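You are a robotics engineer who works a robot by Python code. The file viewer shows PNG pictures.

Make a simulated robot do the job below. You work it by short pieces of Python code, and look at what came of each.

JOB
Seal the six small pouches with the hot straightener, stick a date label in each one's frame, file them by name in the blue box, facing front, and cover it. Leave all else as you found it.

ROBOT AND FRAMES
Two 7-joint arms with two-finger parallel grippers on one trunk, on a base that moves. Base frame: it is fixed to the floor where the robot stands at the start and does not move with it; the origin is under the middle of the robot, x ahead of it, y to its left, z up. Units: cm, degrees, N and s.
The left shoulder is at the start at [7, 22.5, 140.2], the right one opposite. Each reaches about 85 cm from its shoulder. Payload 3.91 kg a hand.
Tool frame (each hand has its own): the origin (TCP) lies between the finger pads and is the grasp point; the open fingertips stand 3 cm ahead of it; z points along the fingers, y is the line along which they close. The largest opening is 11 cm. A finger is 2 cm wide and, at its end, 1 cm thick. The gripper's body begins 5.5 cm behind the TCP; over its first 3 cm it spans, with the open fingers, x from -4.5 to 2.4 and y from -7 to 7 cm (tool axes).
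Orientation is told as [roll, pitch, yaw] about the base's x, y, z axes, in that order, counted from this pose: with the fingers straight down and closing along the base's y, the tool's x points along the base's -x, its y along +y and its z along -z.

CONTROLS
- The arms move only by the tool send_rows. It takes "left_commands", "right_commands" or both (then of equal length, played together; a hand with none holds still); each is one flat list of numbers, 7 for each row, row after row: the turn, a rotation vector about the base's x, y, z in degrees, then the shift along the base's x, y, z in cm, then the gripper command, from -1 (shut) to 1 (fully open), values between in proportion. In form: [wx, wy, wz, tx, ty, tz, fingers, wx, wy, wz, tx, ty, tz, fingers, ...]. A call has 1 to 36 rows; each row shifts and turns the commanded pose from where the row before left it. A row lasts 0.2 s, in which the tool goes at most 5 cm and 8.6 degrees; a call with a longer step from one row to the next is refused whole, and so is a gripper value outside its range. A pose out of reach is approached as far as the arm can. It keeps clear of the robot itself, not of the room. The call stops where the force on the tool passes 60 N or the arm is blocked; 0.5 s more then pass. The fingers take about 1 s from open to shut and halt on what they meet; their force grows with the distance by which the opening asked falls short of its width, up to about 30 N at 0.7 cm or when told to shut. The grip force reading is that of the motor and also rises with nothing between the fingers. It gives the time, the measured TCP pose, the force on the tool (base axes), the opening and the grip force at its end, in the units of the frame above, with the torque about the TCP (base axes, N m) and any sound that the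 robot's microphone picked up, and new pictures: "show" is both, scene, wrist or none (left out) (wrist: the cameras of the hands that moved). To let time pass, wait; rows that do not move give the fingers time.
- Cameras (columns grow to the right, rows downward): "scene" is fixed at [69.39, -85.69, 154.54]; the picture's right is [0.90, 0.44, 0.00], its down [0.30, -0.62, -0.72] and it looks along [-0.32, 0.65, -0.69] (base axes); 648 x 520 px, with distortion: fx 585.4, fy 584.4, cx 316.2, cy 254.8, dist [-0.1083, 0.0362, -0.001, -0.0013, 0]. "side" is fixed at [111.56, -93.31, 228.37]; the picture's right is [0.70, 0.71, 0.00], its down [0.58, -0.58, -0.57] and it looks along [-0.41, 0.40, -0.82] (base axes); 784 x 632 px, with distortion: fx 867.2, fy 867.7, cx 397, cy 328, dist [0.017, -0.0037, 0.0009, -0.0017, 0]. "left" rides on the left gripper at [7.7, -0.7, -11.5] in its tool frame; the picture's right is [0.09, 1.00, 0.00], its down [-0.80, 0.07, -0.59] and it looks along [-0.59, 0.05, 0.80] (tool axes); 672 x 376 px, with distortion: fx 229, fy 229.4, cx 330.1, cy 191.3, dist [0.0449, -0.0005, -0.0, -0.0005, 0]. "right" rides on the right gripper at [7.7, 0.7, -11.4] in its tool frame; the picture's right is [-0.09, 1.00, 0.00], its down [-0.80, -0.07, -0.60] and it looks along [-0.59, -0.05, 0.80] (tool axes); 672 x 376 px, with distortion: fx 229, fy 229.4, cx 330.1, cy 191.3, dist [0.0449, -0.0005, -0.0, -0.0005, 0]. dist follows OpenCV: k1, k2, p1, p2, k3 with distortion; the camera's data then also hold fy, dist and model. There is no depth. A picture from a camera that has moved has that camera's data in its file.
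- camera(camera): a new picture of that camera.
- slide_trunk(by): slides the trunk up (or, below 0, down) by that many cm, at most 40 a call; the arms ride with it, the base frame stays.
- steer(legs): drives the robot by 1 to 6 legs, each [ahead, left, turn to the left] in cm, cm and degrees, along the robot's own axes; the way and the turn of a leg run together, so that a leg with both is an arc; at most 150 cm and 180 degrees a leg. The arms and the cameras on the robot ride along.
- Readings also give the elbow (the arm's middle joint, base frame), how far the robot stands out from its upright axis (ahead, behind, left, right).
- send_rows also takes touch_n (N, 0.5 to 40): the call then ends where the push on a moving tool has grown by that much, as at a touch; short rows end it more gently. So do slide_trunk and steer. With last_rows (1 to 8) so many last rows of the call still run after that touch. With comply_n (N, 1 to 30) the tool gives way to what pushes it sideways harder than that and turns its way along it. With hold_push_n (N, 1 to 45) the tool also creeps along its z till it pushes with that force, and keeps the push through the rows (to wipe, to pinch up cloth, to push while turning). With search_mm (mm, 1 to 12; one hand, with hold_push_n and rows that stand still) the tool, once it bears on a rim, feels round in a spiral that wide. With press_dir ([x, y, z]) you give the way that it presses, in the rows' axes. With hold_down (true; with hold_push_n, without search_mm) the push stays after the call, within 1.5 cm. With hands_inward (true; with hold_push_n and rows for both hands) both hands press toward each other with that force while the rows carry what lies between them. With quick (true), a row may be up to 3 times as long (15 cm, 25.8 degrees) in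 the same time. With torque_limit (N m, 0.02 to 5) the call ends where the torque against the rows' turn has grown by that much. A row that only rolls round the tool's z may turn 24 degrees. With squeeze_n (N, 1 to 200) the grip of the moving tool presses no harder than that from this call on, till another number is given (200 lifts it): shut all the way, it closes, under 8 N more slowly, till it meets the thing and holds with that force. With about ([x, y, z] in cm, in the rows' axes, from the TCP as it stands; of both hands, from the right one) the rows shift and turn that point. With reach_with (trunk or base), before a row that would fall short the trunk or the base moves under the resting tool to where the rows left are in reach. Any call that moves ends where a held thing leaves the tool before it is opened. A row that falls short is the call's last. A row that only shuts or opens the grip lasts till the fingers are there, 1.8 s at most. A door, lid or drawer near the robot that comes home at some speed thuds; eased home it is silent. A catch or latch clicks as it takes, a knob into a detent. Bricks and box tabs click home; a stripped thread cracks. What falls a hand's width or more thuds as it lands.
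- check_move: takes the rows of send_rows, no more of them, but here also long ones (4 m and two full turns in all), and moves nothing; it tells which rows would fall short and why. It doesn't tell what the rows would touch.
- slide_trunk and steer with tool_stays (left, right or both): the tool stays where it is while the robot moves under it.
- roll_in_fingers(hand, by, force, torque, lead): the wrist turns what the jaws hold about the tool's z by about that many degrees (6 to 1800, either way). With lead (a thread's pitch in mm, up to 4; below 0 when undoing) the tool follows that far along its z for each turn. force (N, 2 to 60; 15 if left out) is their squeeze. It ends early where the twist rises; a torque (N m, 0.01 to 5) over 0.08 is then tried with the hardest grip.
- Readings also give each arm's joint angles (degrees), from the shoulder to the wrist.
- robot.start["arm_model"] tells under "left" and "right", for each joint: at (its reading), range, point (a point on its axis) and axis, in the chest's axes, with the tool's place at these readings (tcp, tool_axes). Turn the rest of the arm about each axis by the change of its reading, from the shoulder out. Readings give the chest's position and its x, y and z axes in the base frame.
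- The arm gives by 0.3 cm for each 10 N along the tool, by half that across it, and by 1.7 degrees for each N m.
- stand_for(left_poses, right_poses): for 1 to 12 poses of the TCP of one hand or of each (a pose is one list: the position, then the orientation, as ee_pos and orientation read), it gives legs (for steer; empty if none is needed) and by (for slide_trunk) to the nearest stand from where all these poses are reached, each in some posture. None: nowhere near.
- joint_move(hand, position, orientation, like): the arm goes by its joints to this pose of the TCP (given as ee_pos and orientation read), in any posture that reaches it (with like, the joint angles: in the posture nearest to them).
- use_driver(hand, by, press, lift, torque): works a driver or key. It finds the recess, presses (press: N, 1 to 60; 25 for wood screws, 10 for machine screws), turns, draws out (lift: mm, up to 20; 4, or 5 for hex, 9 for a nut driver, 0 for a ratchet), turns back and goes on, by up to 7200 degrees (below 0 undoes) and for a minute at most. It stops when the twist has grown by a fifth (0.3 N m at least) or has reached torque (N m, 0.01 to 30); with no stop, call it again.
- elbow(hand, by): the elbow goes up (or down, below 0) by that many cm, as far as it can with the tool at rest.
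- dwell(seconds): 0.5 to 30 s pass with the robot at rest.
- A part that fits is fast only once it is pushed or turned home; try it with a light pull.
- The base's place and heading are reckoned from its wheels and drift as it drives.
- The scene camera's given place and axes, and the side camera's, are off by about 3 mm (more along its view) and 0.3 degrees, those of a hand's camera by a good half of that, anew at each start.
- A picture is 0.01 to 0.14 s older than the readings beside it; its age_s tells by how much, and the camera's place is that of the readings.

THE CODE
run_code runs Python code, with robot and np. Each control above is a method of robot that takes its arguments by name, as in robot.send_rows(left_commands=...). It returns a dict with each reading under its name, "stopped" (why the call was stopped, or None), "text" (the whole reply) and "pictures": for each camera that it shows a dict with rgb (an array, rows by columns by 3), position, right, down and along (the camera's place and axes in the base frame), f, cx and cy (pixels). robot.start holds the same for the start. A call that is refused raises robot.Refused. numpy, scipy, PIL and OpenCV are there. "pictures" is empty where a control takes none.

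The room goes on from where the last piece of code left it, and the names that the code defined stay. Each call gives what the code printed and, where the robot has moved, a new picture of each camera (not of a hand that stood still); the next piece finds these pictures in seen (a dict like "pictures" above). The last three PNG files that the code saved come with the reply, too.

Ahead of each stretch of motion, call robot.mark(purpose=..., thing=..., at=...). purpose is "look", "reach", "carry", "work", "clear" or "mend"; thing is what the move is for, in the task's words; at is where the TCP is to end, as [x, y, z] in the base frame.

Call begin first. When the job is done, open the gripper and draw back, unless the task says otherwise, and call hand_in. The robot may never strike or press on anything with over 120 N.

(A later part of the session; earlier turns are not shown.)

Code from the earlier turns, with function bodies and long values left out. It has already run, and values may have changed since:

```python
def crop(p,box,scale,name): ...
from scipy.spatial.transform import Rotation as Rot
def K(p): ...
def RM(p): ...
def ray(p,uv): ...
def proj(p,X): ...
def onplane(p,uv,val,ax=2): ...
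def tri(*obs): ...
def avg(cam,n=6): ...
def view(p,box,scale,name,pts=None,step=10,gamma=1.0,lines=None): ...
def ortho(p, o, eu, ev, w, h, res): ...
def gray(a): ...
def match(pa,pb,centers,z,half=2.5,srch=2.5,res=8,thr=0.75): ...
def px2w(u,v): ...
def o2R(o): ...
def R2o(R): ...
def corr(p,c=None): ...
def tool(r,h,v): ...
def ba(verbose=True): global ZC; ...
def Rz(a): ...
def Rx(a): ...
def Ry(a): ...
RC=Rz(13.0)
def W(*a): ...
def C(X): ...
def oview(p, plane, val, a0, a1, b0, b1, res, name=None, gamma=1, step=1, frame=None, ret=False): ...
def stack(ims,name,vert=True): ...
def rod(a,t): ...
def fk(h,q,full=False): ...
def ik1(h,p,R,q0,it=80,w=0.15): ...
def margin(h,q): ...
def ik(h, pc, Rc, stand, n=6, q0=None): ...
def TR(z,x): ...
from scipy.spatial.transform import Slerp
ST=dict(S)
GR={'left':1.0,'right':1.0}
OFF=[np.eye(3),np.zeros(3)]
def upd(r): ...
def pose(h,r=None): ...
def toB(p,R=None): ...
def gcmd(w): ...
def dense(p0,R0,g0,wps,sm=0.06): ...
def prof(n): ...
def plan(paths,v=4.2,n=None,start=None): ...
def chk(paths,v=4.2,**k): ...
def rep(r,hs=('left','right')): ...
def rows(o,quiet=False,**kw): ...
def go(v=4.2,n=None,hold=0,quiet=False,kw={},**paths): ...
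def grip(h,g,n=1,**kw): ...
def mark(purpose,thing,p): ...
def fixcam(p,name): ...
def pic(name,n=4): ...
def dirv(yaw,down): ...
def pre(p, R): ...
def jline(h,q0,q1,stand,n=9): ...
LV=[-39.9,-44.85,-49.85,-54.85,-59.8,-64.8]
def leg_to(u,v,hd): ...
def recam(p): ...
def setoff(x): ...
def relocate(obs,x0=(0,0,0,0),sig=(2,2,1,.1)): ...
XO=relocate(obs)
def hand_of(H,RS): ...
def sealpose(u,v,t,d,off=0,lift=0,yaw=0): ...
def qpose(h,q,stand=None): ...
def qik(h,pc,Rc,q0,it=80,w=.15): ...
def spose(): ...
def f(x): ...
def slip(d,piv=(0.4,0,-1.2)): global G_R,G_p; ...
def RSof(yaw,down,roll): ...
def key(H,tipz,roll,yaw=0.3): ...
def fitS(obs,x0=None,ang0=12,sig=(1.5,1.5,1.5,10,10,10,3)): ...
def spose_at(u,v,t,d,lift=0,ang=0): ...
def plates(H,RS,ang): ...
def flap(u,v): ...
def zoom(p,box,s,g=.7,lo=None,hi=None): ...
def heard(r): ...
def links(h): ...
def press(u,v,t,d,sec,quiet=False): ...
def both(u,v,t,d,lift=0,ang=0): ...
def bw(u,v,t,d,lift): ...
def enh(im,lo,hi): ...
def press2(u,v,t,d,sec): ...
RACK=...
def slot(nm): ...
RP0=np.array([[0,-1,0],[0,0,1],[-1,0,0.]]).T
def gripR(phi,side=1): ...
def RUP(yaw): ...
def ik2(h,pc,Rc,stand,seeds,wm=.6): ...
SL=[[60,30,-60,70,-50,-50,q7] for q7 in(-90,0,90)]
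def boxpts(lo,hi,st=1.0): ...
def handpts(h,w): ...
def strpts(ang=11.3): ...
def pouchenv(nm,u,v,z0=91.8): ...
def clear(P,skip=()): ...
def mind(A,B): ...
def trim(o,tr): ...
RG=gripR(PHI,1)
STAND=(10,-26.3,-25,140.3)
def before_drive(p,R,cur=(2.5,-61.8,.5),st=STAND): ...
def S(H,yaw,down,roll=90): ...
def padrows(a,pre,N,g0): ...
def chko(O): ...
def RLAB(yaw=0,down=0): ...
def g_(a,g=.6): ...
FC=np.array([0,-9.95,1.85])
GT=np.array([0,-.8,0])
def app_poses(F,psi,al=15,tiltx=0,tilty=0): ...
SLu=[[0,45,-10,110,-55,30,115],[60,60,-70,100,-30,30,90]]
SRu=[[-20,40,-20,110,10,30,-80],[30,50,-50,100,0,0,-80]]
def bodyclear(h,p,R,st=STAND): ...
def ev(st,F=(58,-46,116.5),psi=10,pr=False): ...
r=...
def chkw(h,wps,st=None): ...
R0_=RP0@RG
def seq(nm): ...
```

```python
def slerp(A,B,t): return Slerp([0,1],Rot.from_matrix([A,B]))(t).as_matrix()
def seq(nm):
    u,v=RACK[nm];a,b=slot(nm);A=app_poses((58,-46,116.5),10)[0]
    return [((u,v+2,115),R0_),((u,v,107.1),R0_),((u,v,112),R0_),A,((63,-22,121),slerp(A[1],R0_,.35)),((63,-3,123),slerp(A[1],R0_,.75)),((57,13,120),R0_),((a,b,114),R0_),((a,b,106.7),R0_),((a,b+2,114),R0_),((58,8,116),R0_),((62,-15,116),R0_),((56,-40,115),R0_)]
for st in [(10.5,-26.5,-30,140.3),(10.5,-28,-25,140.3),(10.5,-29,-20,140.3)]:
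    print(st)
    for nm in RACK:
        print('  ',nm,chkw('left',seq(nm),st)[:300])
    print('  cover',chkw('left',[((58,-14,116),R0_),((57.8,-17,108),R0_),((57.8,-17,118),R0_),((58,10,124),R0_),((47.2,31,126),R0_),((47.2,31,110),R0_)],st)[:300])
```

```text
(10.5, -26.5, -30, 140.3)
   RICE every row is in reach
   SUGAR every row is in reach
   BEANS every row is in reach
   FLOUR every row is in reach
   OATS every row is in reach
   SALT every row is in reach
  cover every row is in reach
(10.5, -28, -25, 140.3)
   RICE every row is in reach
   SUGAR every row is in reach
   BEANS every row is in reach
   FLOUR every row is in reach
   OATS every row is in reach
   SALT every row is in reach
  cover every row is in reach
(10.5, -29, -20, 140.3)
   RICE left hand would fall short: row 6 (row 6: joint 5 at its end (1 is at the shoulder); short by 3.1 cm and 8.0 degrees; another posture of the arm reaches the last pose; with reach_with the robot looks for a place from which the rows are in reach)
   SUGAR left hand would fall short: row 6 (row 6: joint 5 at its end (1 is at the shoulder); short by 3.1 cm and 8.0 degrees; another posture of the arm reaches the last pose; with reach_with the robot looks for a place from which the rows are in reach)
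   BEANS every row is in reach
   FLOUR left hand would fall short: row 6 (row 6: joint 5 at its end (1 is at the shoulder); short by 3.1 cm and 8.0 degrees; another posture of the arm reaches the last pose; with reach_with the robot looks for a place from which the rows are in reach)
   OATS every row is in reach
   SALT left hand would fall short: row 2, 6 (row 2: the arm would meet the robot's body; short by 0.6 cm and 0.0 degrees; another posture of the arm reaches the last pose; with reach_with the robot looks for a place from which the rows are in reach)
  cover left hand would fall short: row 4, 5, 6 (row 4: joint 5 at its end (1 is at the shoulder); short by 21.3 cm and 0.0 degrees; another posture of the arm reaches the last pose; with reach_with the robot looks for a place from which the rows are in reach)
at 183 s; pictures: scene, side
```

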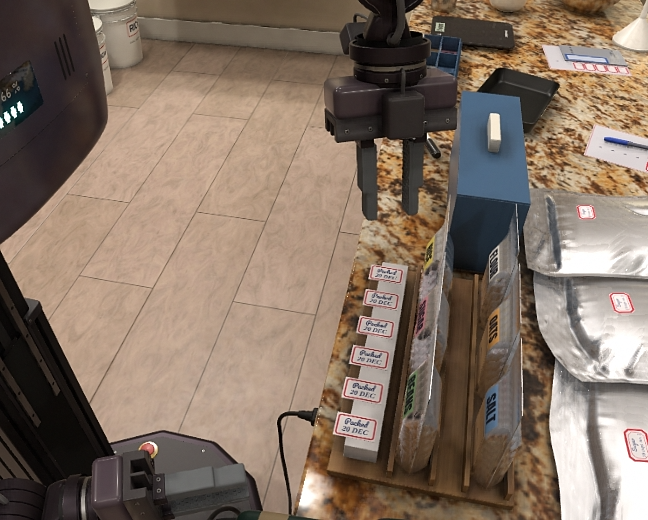

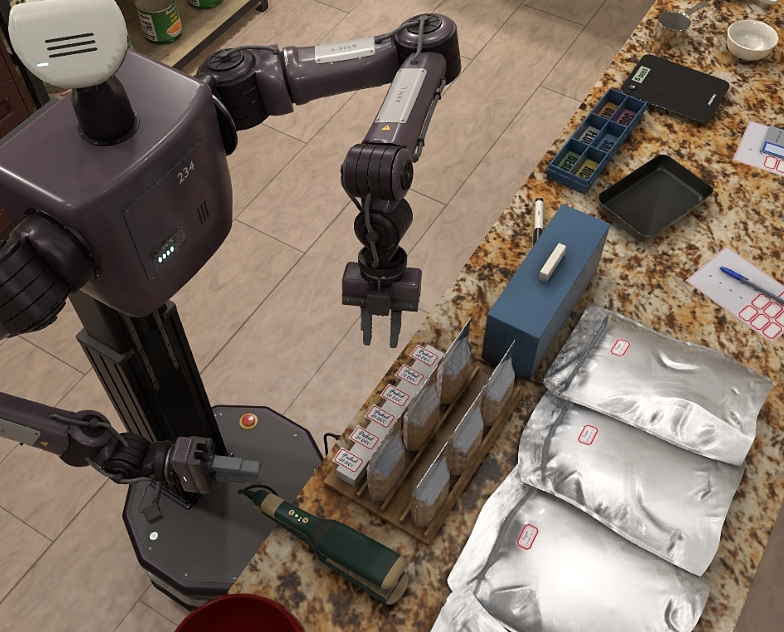

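```python
STAND=(10.5,-27,-29,140.3)
sd2=pic('side',16);sc2=pic('scene',16);l_before=pic('left',8);r_before=pic('right',8)
leg=leg_to(*STAND[:3]);print(leg)
M=Rz(STAND[2]-.5);tgt=M@(pose('left')[0]-[2.5,-61.8,0])+[STAND[0],STAND[1],0]
mark('reach','first pouch and label, from a stand between rack and blue box',tgt)
r=upd(robot.steer(legs=[leg]));rep(r);print(ST['robot x, y, heading'],ST['chest position'])
ln=pic('left',8);rn=pic('right',8);sdn=pic('side',8);scn=pic('scene',8)
```

```text
[-0.8264185622860815, 36.054439604671074, -29.48658834526051]
left p [ 52.14 -40.42 121.08] z [-0.02 -0.26 -0.96] x [ 0.08  0.96 -0.26] w 2.99 gf 0.1 F [ 0.58 -0.13 -0.3 ] M [0.02 0.01 0.01] q [101.  42. -89. 118. -78.   7. 103.]
right p [ 30.28 -55.55 100.94] z [ 1.   -0.07 -0.  ] x [-0.07 -1.   -0.01] w 2.08 gf 0.0 F [-0.09 -0.39  0.  ] M [-0.01  0.    0.  ] q [-50.  32. -17. 114.  12.  32. -78.]
time: 185.8 | stopped: None
[16.71, -23.84, -16.4] [16.99, -24.26, 140.1]
at 186 s; pictures: scene, right, left, side
```

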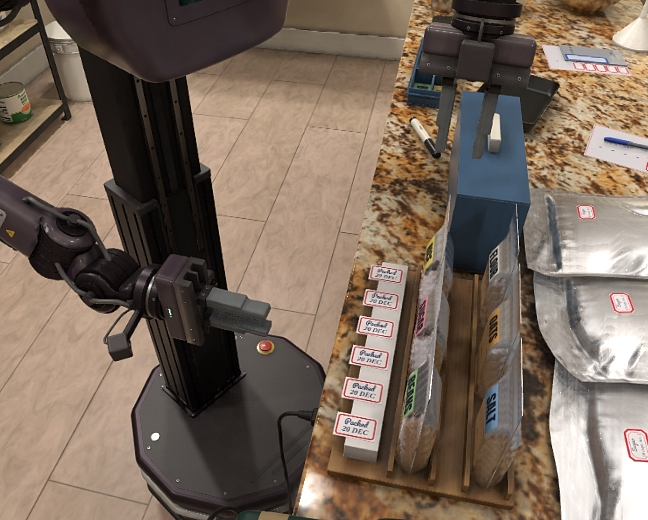

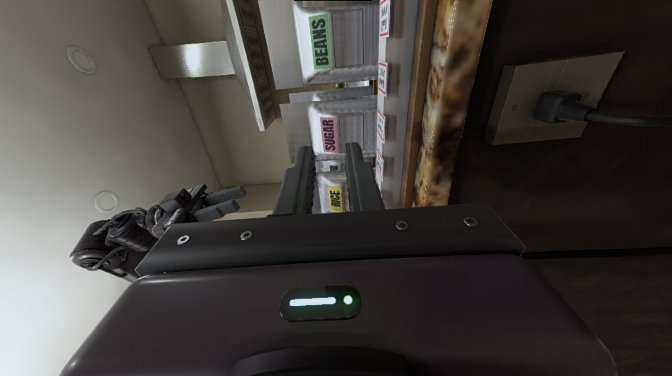

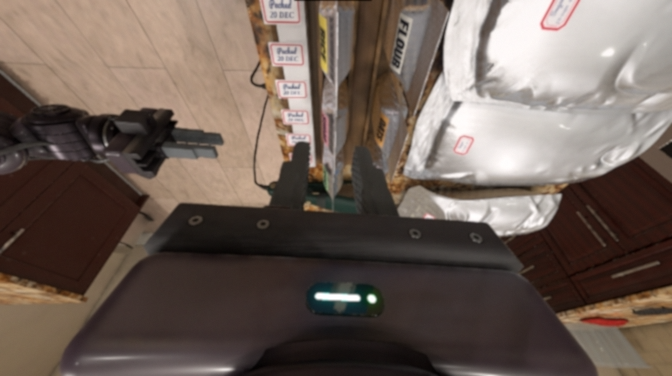

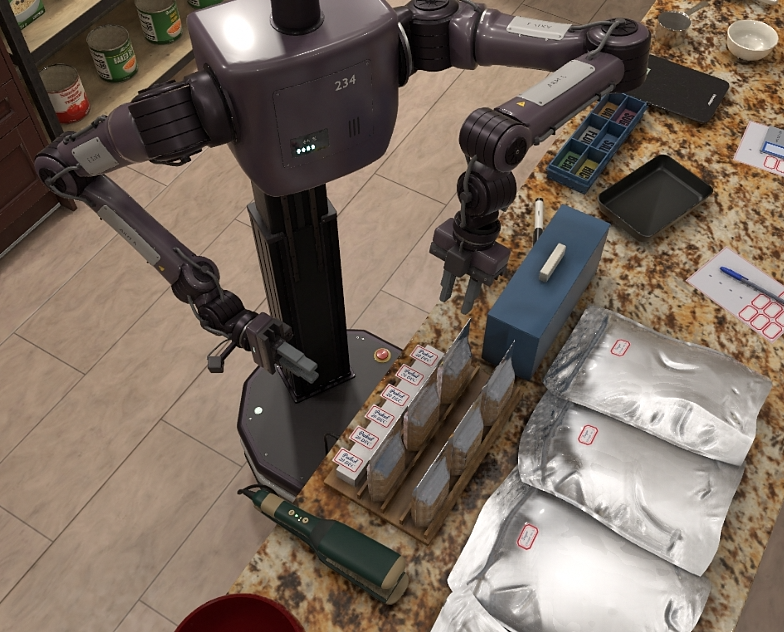

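```python
obs=[]
for ref in (sc2,):
    ms=match(ref,ln,[W(45.2,v,0)[:2] for v in LV[:5]],94.87,half=2.3,srch=2.0,res=12,thr=.5)
    for m in ms: print(m[3],round(m[4],2))
    obs+=[(ln,m[1],np.array([*m[2],94.87]),.7) for m in ms]
def fing(h,w=None):
    p,R=pose(h);w=ST[h+'_grip_width'] if w is None else w
    return [[W(p+R@np.array([x,s*(w/2+t),z])) for x,z in[(-1,-1),(-1,3),(1,3),(1,-1)]] for s in(1,-1) for t in(0,1)]
view(scn,(180,260,300,360),8,'a.png',lines=fing('right'))
view(scn,(410,60,530,180),7,'b.png',lines=fing('left'))
def labl(v,z=94.87,u0=42.72): return [W(u0+a,v+b,z) for a,b in[(0,-1.5),(5,-1.5),(5,1.5),(0,1.5),(0,-1.5)]]
view(ln,(230,0,460,200),4.2,'c.png',lines=[labl(v) for v in LV]+[flap(*x) for x in RACK.values()])
```

```text
(np.float64(-0.01323070377111435), np.float64(1.1073656603693962)) 0.84
(np.float64(-0.0005183691391721368), np.float64(1.1026593819260597)) 0.84
(np.float64(0.016471049437920104), np.float64(1.1126365959644318)) 0.8
at 186 s; pictures: a.png, b.png, c.png
```

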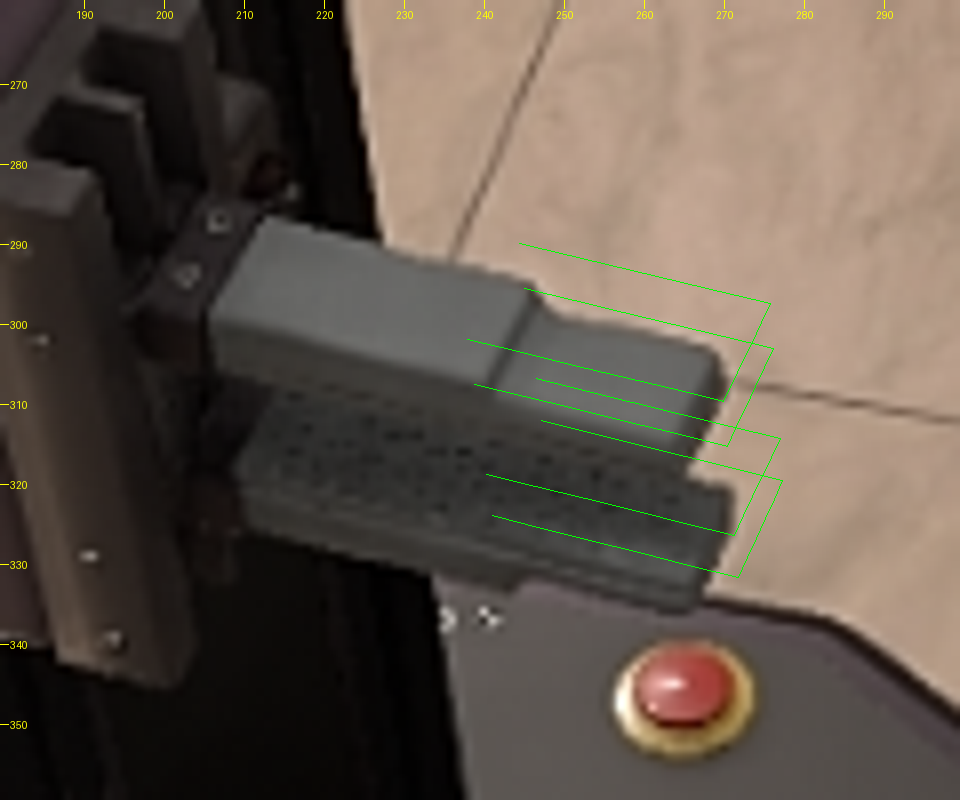

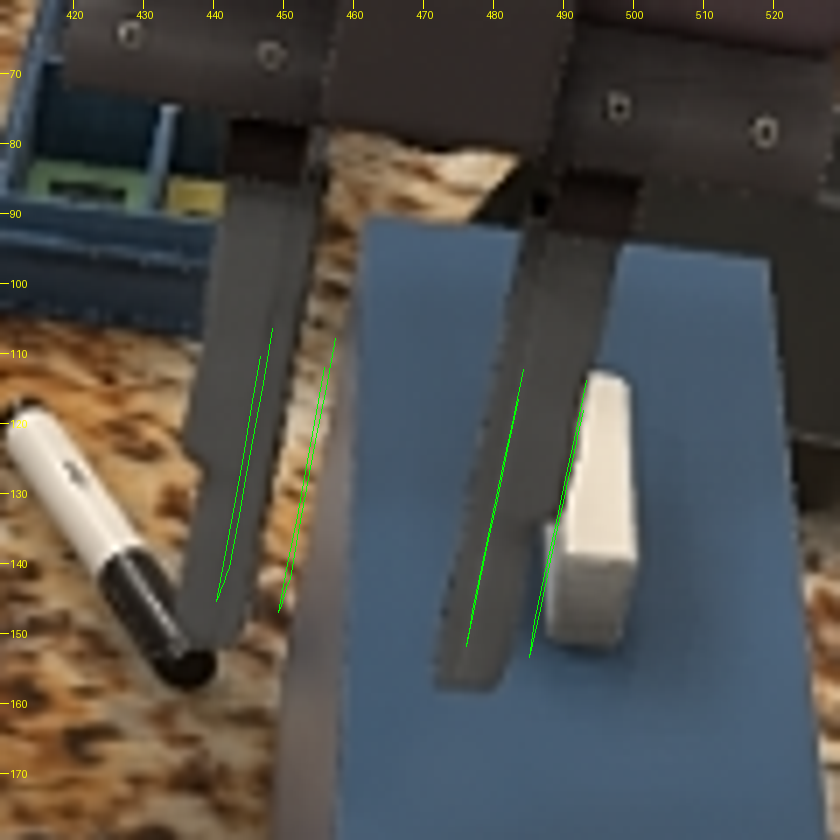

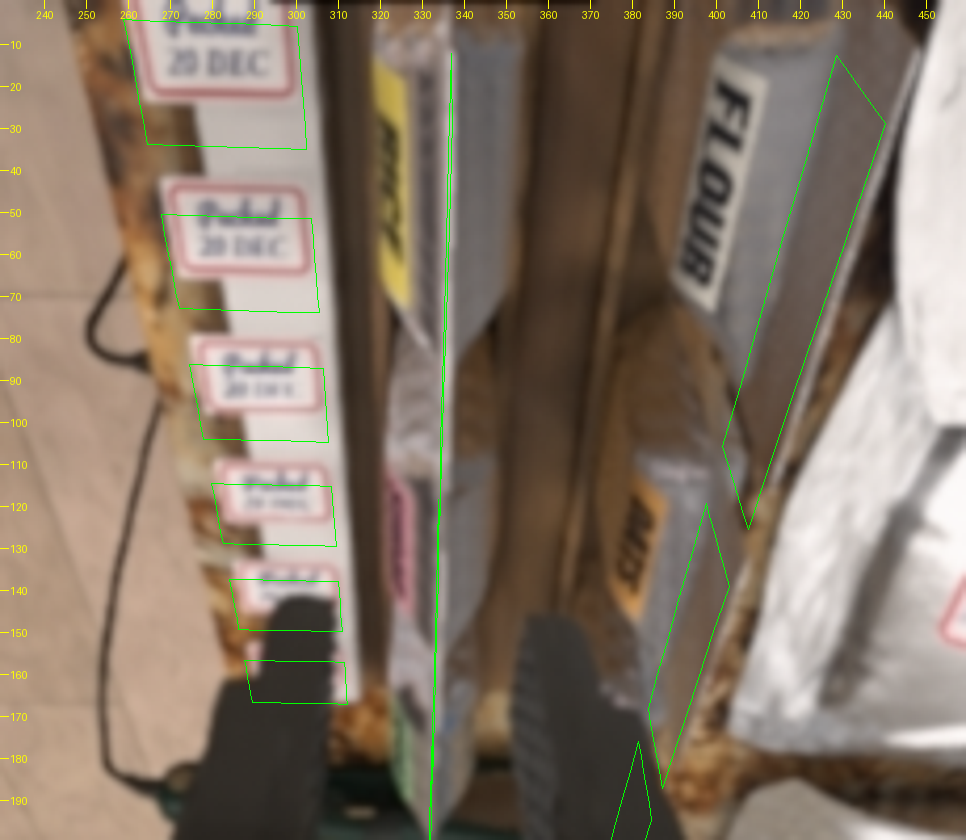

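```python
XO1=np.array(XO).copy()
XO=relocate(obs,x0=XO1,sig=(2,2,.3,.05))
ln=recam(ln) if 'raw' in ln else ln
rn=recam(rn)
print(pose('left'),pose('right'))
view(scn,(180,260,300,360),8,'a.png',lines=fing('right'))
def frame_l(u,v,z0=96.2,z1=99.7): return [W(u-1.85,v+a,z) for a,z in[(-2.6,z0),(2.6,z0),(2.6,z1),(-2.6,z1),(-2.6,z0)]]
view(rn,(260,0,450,215),4.5,'b.png',gamma=.7,lines=[labl(v) for v in LV]+[flap(*RACK[x]) for x in('BEANS','SUGAR','RICE')]+[frame_l(*RACK[x]) for x in('BEANS','SUGAR','RICE')])
view(ln,(230,0,460,200),4.2,'c.png',lines=[labl(v) for v in LV]+[flap(*x) for x in RACK.values()])
```

```text
off [-0.31  0.08  0.17 -0.06] res [ 0.1  0.  -0.  -0.  -0.1  0. ]
(array([ 51.9 , -41.5 , 121.08]), array([[ 0.08,  1.  , -0.02],
       [ 0.96, -0.08, -0.26],
       [-0.26,  0.  , -0.96]])) (array([ 30.03, -56.63, 100.94]), array([[-0.07, -0.  ,  1.  ],
       [-1.  ,  0.01, -0.07],
       [-0.01, -1.  , -0.  ]]))
at 186 s; pictures: a.png, b.png, c.png
```

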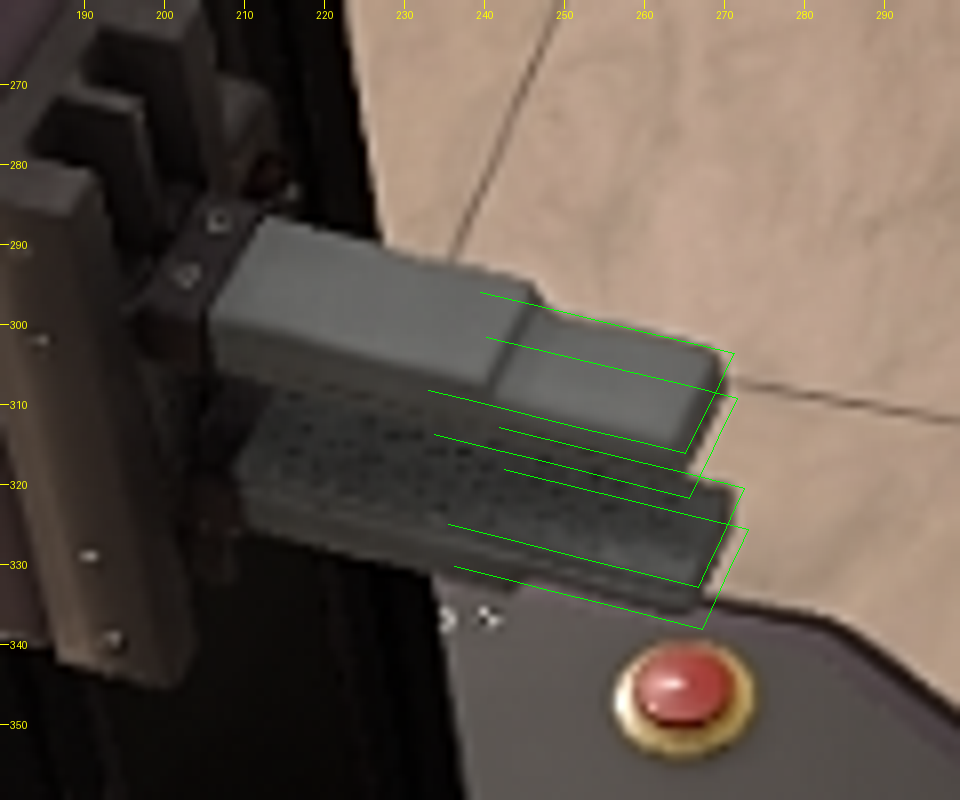

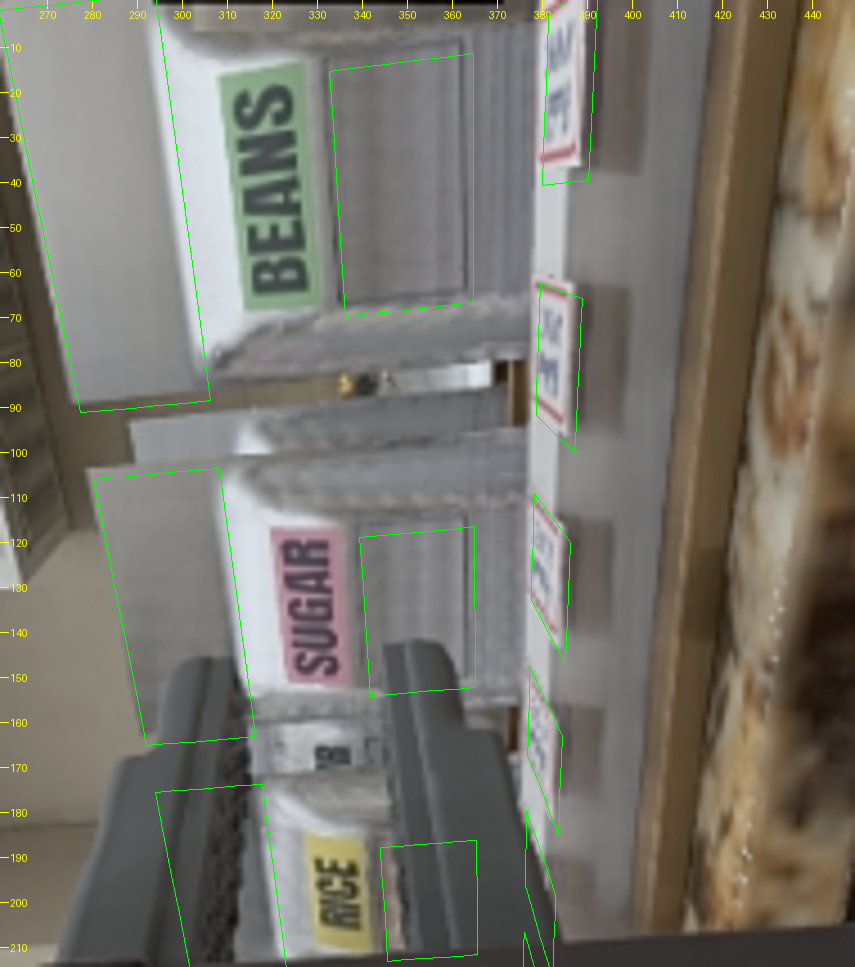

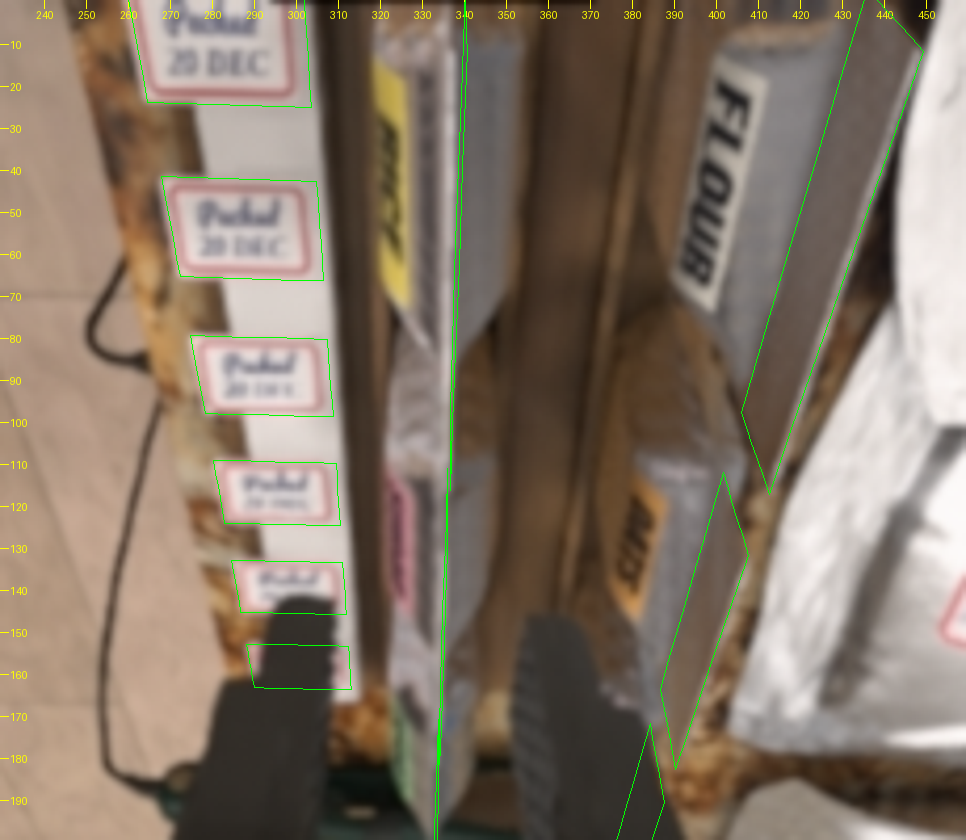

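```python
ZG=107.35;ZL=94.87
u,v=RACK['BEANS']
P={'left':[((u,v+5.5,117),R0_,gcmd(2.6)),((u,v+1.2,111.8),R0_,gcmd(2.6))],'right':[((35,LV[5]+1,95.8),RLAB(),gcmd(1.6)),((38.7,LV[5],ZL),RLAB(),gcmd(1.6))]}
chk(P)
mark('reach','BEANS pouch and a date label',(u,v,ZG))
r=go(**P)
ln=pic('left',6);rn=pic('right',6);scn=pic('scene',6)
view(ln,(230,0,460,215),4,'a.png',lines=[labl(v) for v in LV[3:]]+[flap(*RACK[x]) for x in('BEANS','SALT')])
view(rn,(260,60,420,215),5.5,'b.png',gamma=.7,lines=[labl(v) for v in LV[4:]]+fing('right'))
view(scn,(270,370,400,470),7,'c.png',lines=fing('right')+[labl(v) for v in LV[4:]])
```

```text
9 rows: every row is in reach
left p [ 52.14 -62.16 111.73] z [ 0.   -0.27 -0.96] x [ 0.    0.96 -0.27] w 2.66 gf 0.0 F [ 0.15 -0.24 -0.4 ] M [-0.   -0.02 -0.01] q [  97.    1. -106.   73.  -62.    8.  104.]
right p [ 38.76 -64.69  94.67] z [1. 0. 0.] x [ 0. -1.  0.] w 1.56 gf 0.0 F [ 0.25 -0.26  0.  ] M [ 0.02  0.01 -0.01] q [-24.  31. -20.  90.   3.  34. -71.]
time: 188.6 | left joints allow a turn about the tool's z of: [310.0, -80.0] | right joints allow a turn about the tool's z of: [280.0, -130.0] | stopped: None
at 189 s; pictures: scene, right, left, side, a.png, b.png, c.png
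```

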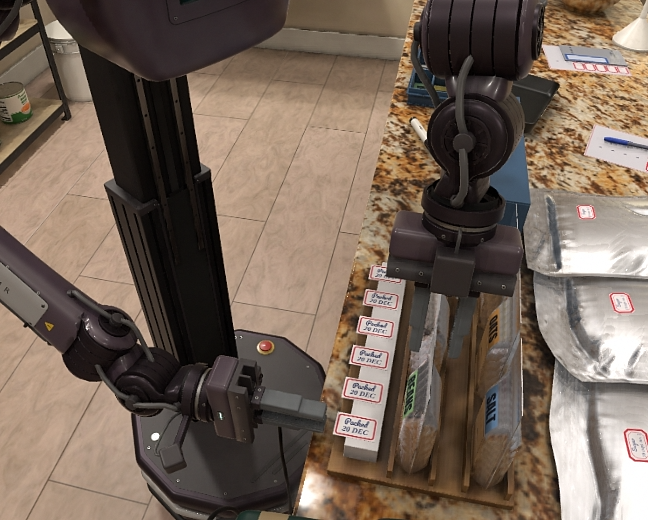

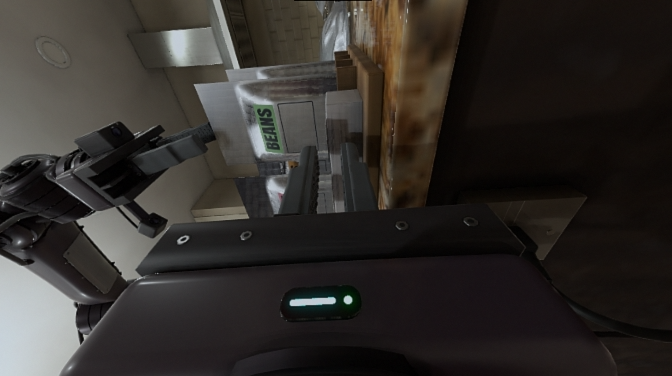

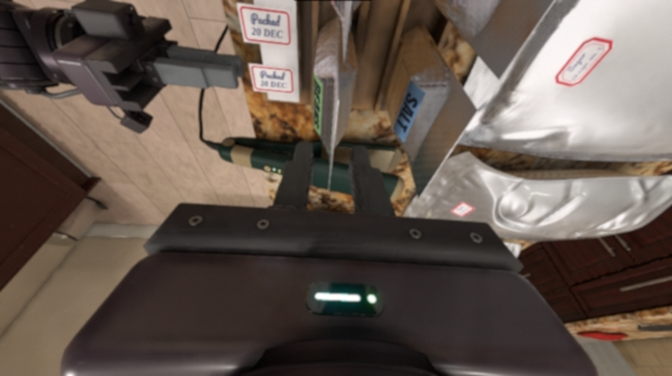

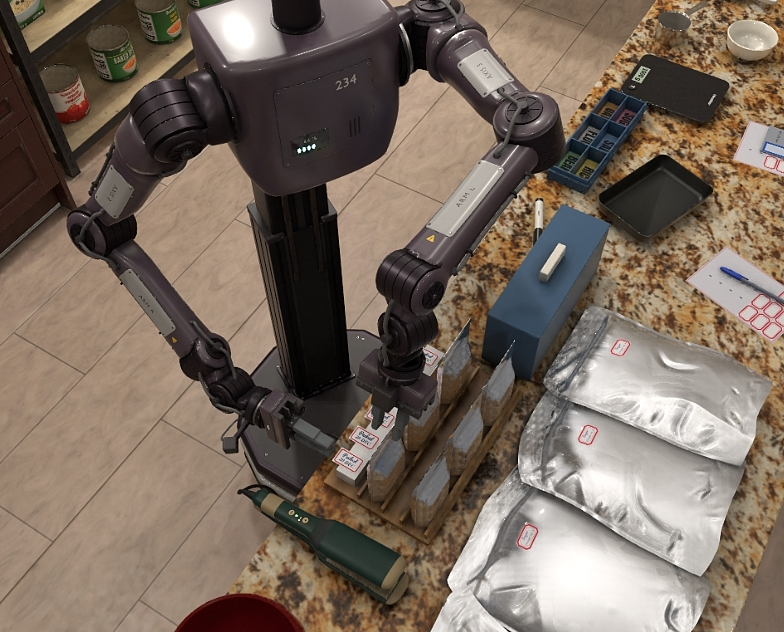

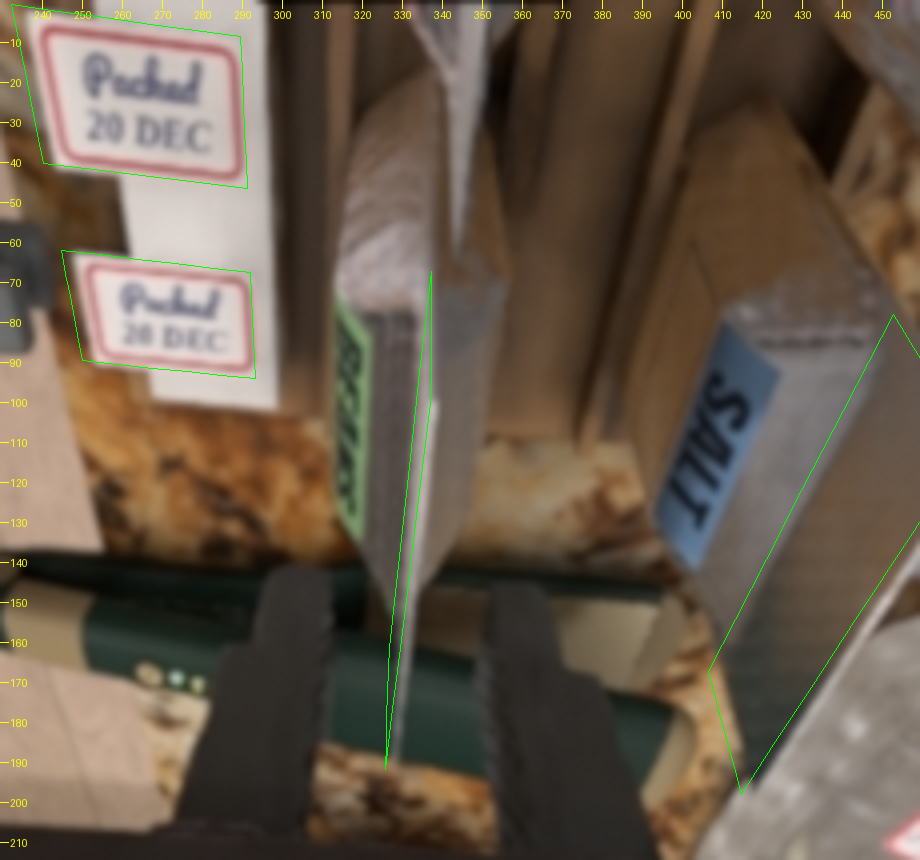

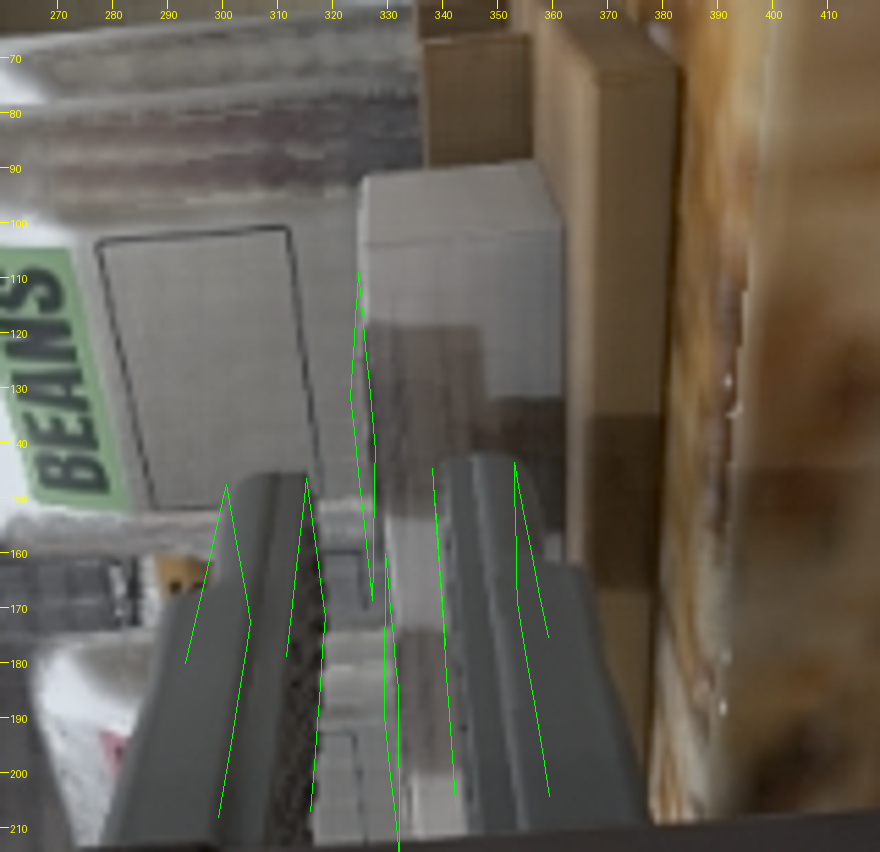

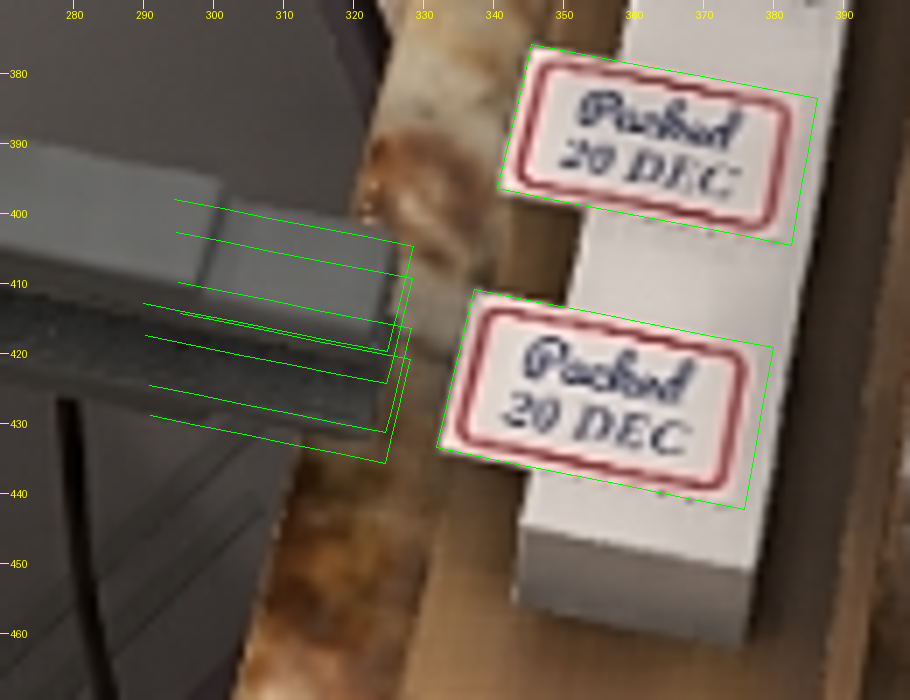

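```python
DR=np.array([.18,-.15,0])   # where the right hand must be aimed for a given true place
P={'left':[((u+.07,v,ZG),R0_,gcmd(2.0))],'right':[(np.array([40.62,LV[5],ZL])+DR,RLAB(),gcmd(1.3))]}
r=go(**P,n=4)
r=rows({h:np.array([[0,0,0,0,0,0,-1.]]) for h in('left','right')})
ln=pic('left',6);rn=pic('right',6);scn=pic('scene',6)
view(ln,(200,0,460,215),3.6,'a.png',lines=[labl(v_) for v_ in LV[3:]]+[flap(*RACK[x]) for x in('BEANS','SALT')])
view(rn,(260,60,420,215),5.5,'b.png',gamma=.7)
view(scn,(290,370,420,470),7,'c.png',lines=fing('right')+[labl(v_) for v_ in LV[4:]])
```

```text
left p [ 52.19 -63.32 107.55] z [-0.   -0.25 -0.97] x [-0.    0.97 -0.25] w 1.98 gf 0.1 F [ 0.27 -0.16 -0.1 ] M [0.   0.01 0.  ] q [  92.   -3. -109.   65.  -59.    7.  101.]
right p [ 40.85 -64.9   95.03] z [ 1.   -0.   -0.01] x [-0. -1. -0.] w 1.22 gf 0.1 F [-0.38 -0.32 -1.4 ] M [0.03 0.01 0.02] q [-21.  30. -20.  90.   2.  31. -71.]
time: 190.0 | left joints allow a turn about the tool's z of: [300.0, -100.0] | right joints allow a turn about the tool's z of: [260.0, -130.0] | stopped: None
left p [ 52.04 -63.39 107.37] z [ 0.   -0.25 -0.97] x [-0.    0.97 -0.25] w 0.07 gf 29.7 F [-0.01 -0.92  1.5 ] M [-0.   -0.02 -0.02] q [  92.   -3. -109.   65.  -59.    7.  101.]
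right p [ 40.68 -64.79  95.1 ] z [ 1. -0. -0.] x [-0.   -1.    0.01] w 0.02 gf 28.1 F [-0.69 -0.76  0.8 ] M [-0.03 -0.01 -0.02] q [-21.  30. -20.  89.   2.  32. -71.]
time: 191.0 | left joints allow a turn about the tool's z of: [300.0, -100.0] | right joints allow a turn about the tool's z of: [260.0, -130.0] | stopped: None
at 191 s; pictures: scene, right, left, side, a.png, b.png, c.png
```

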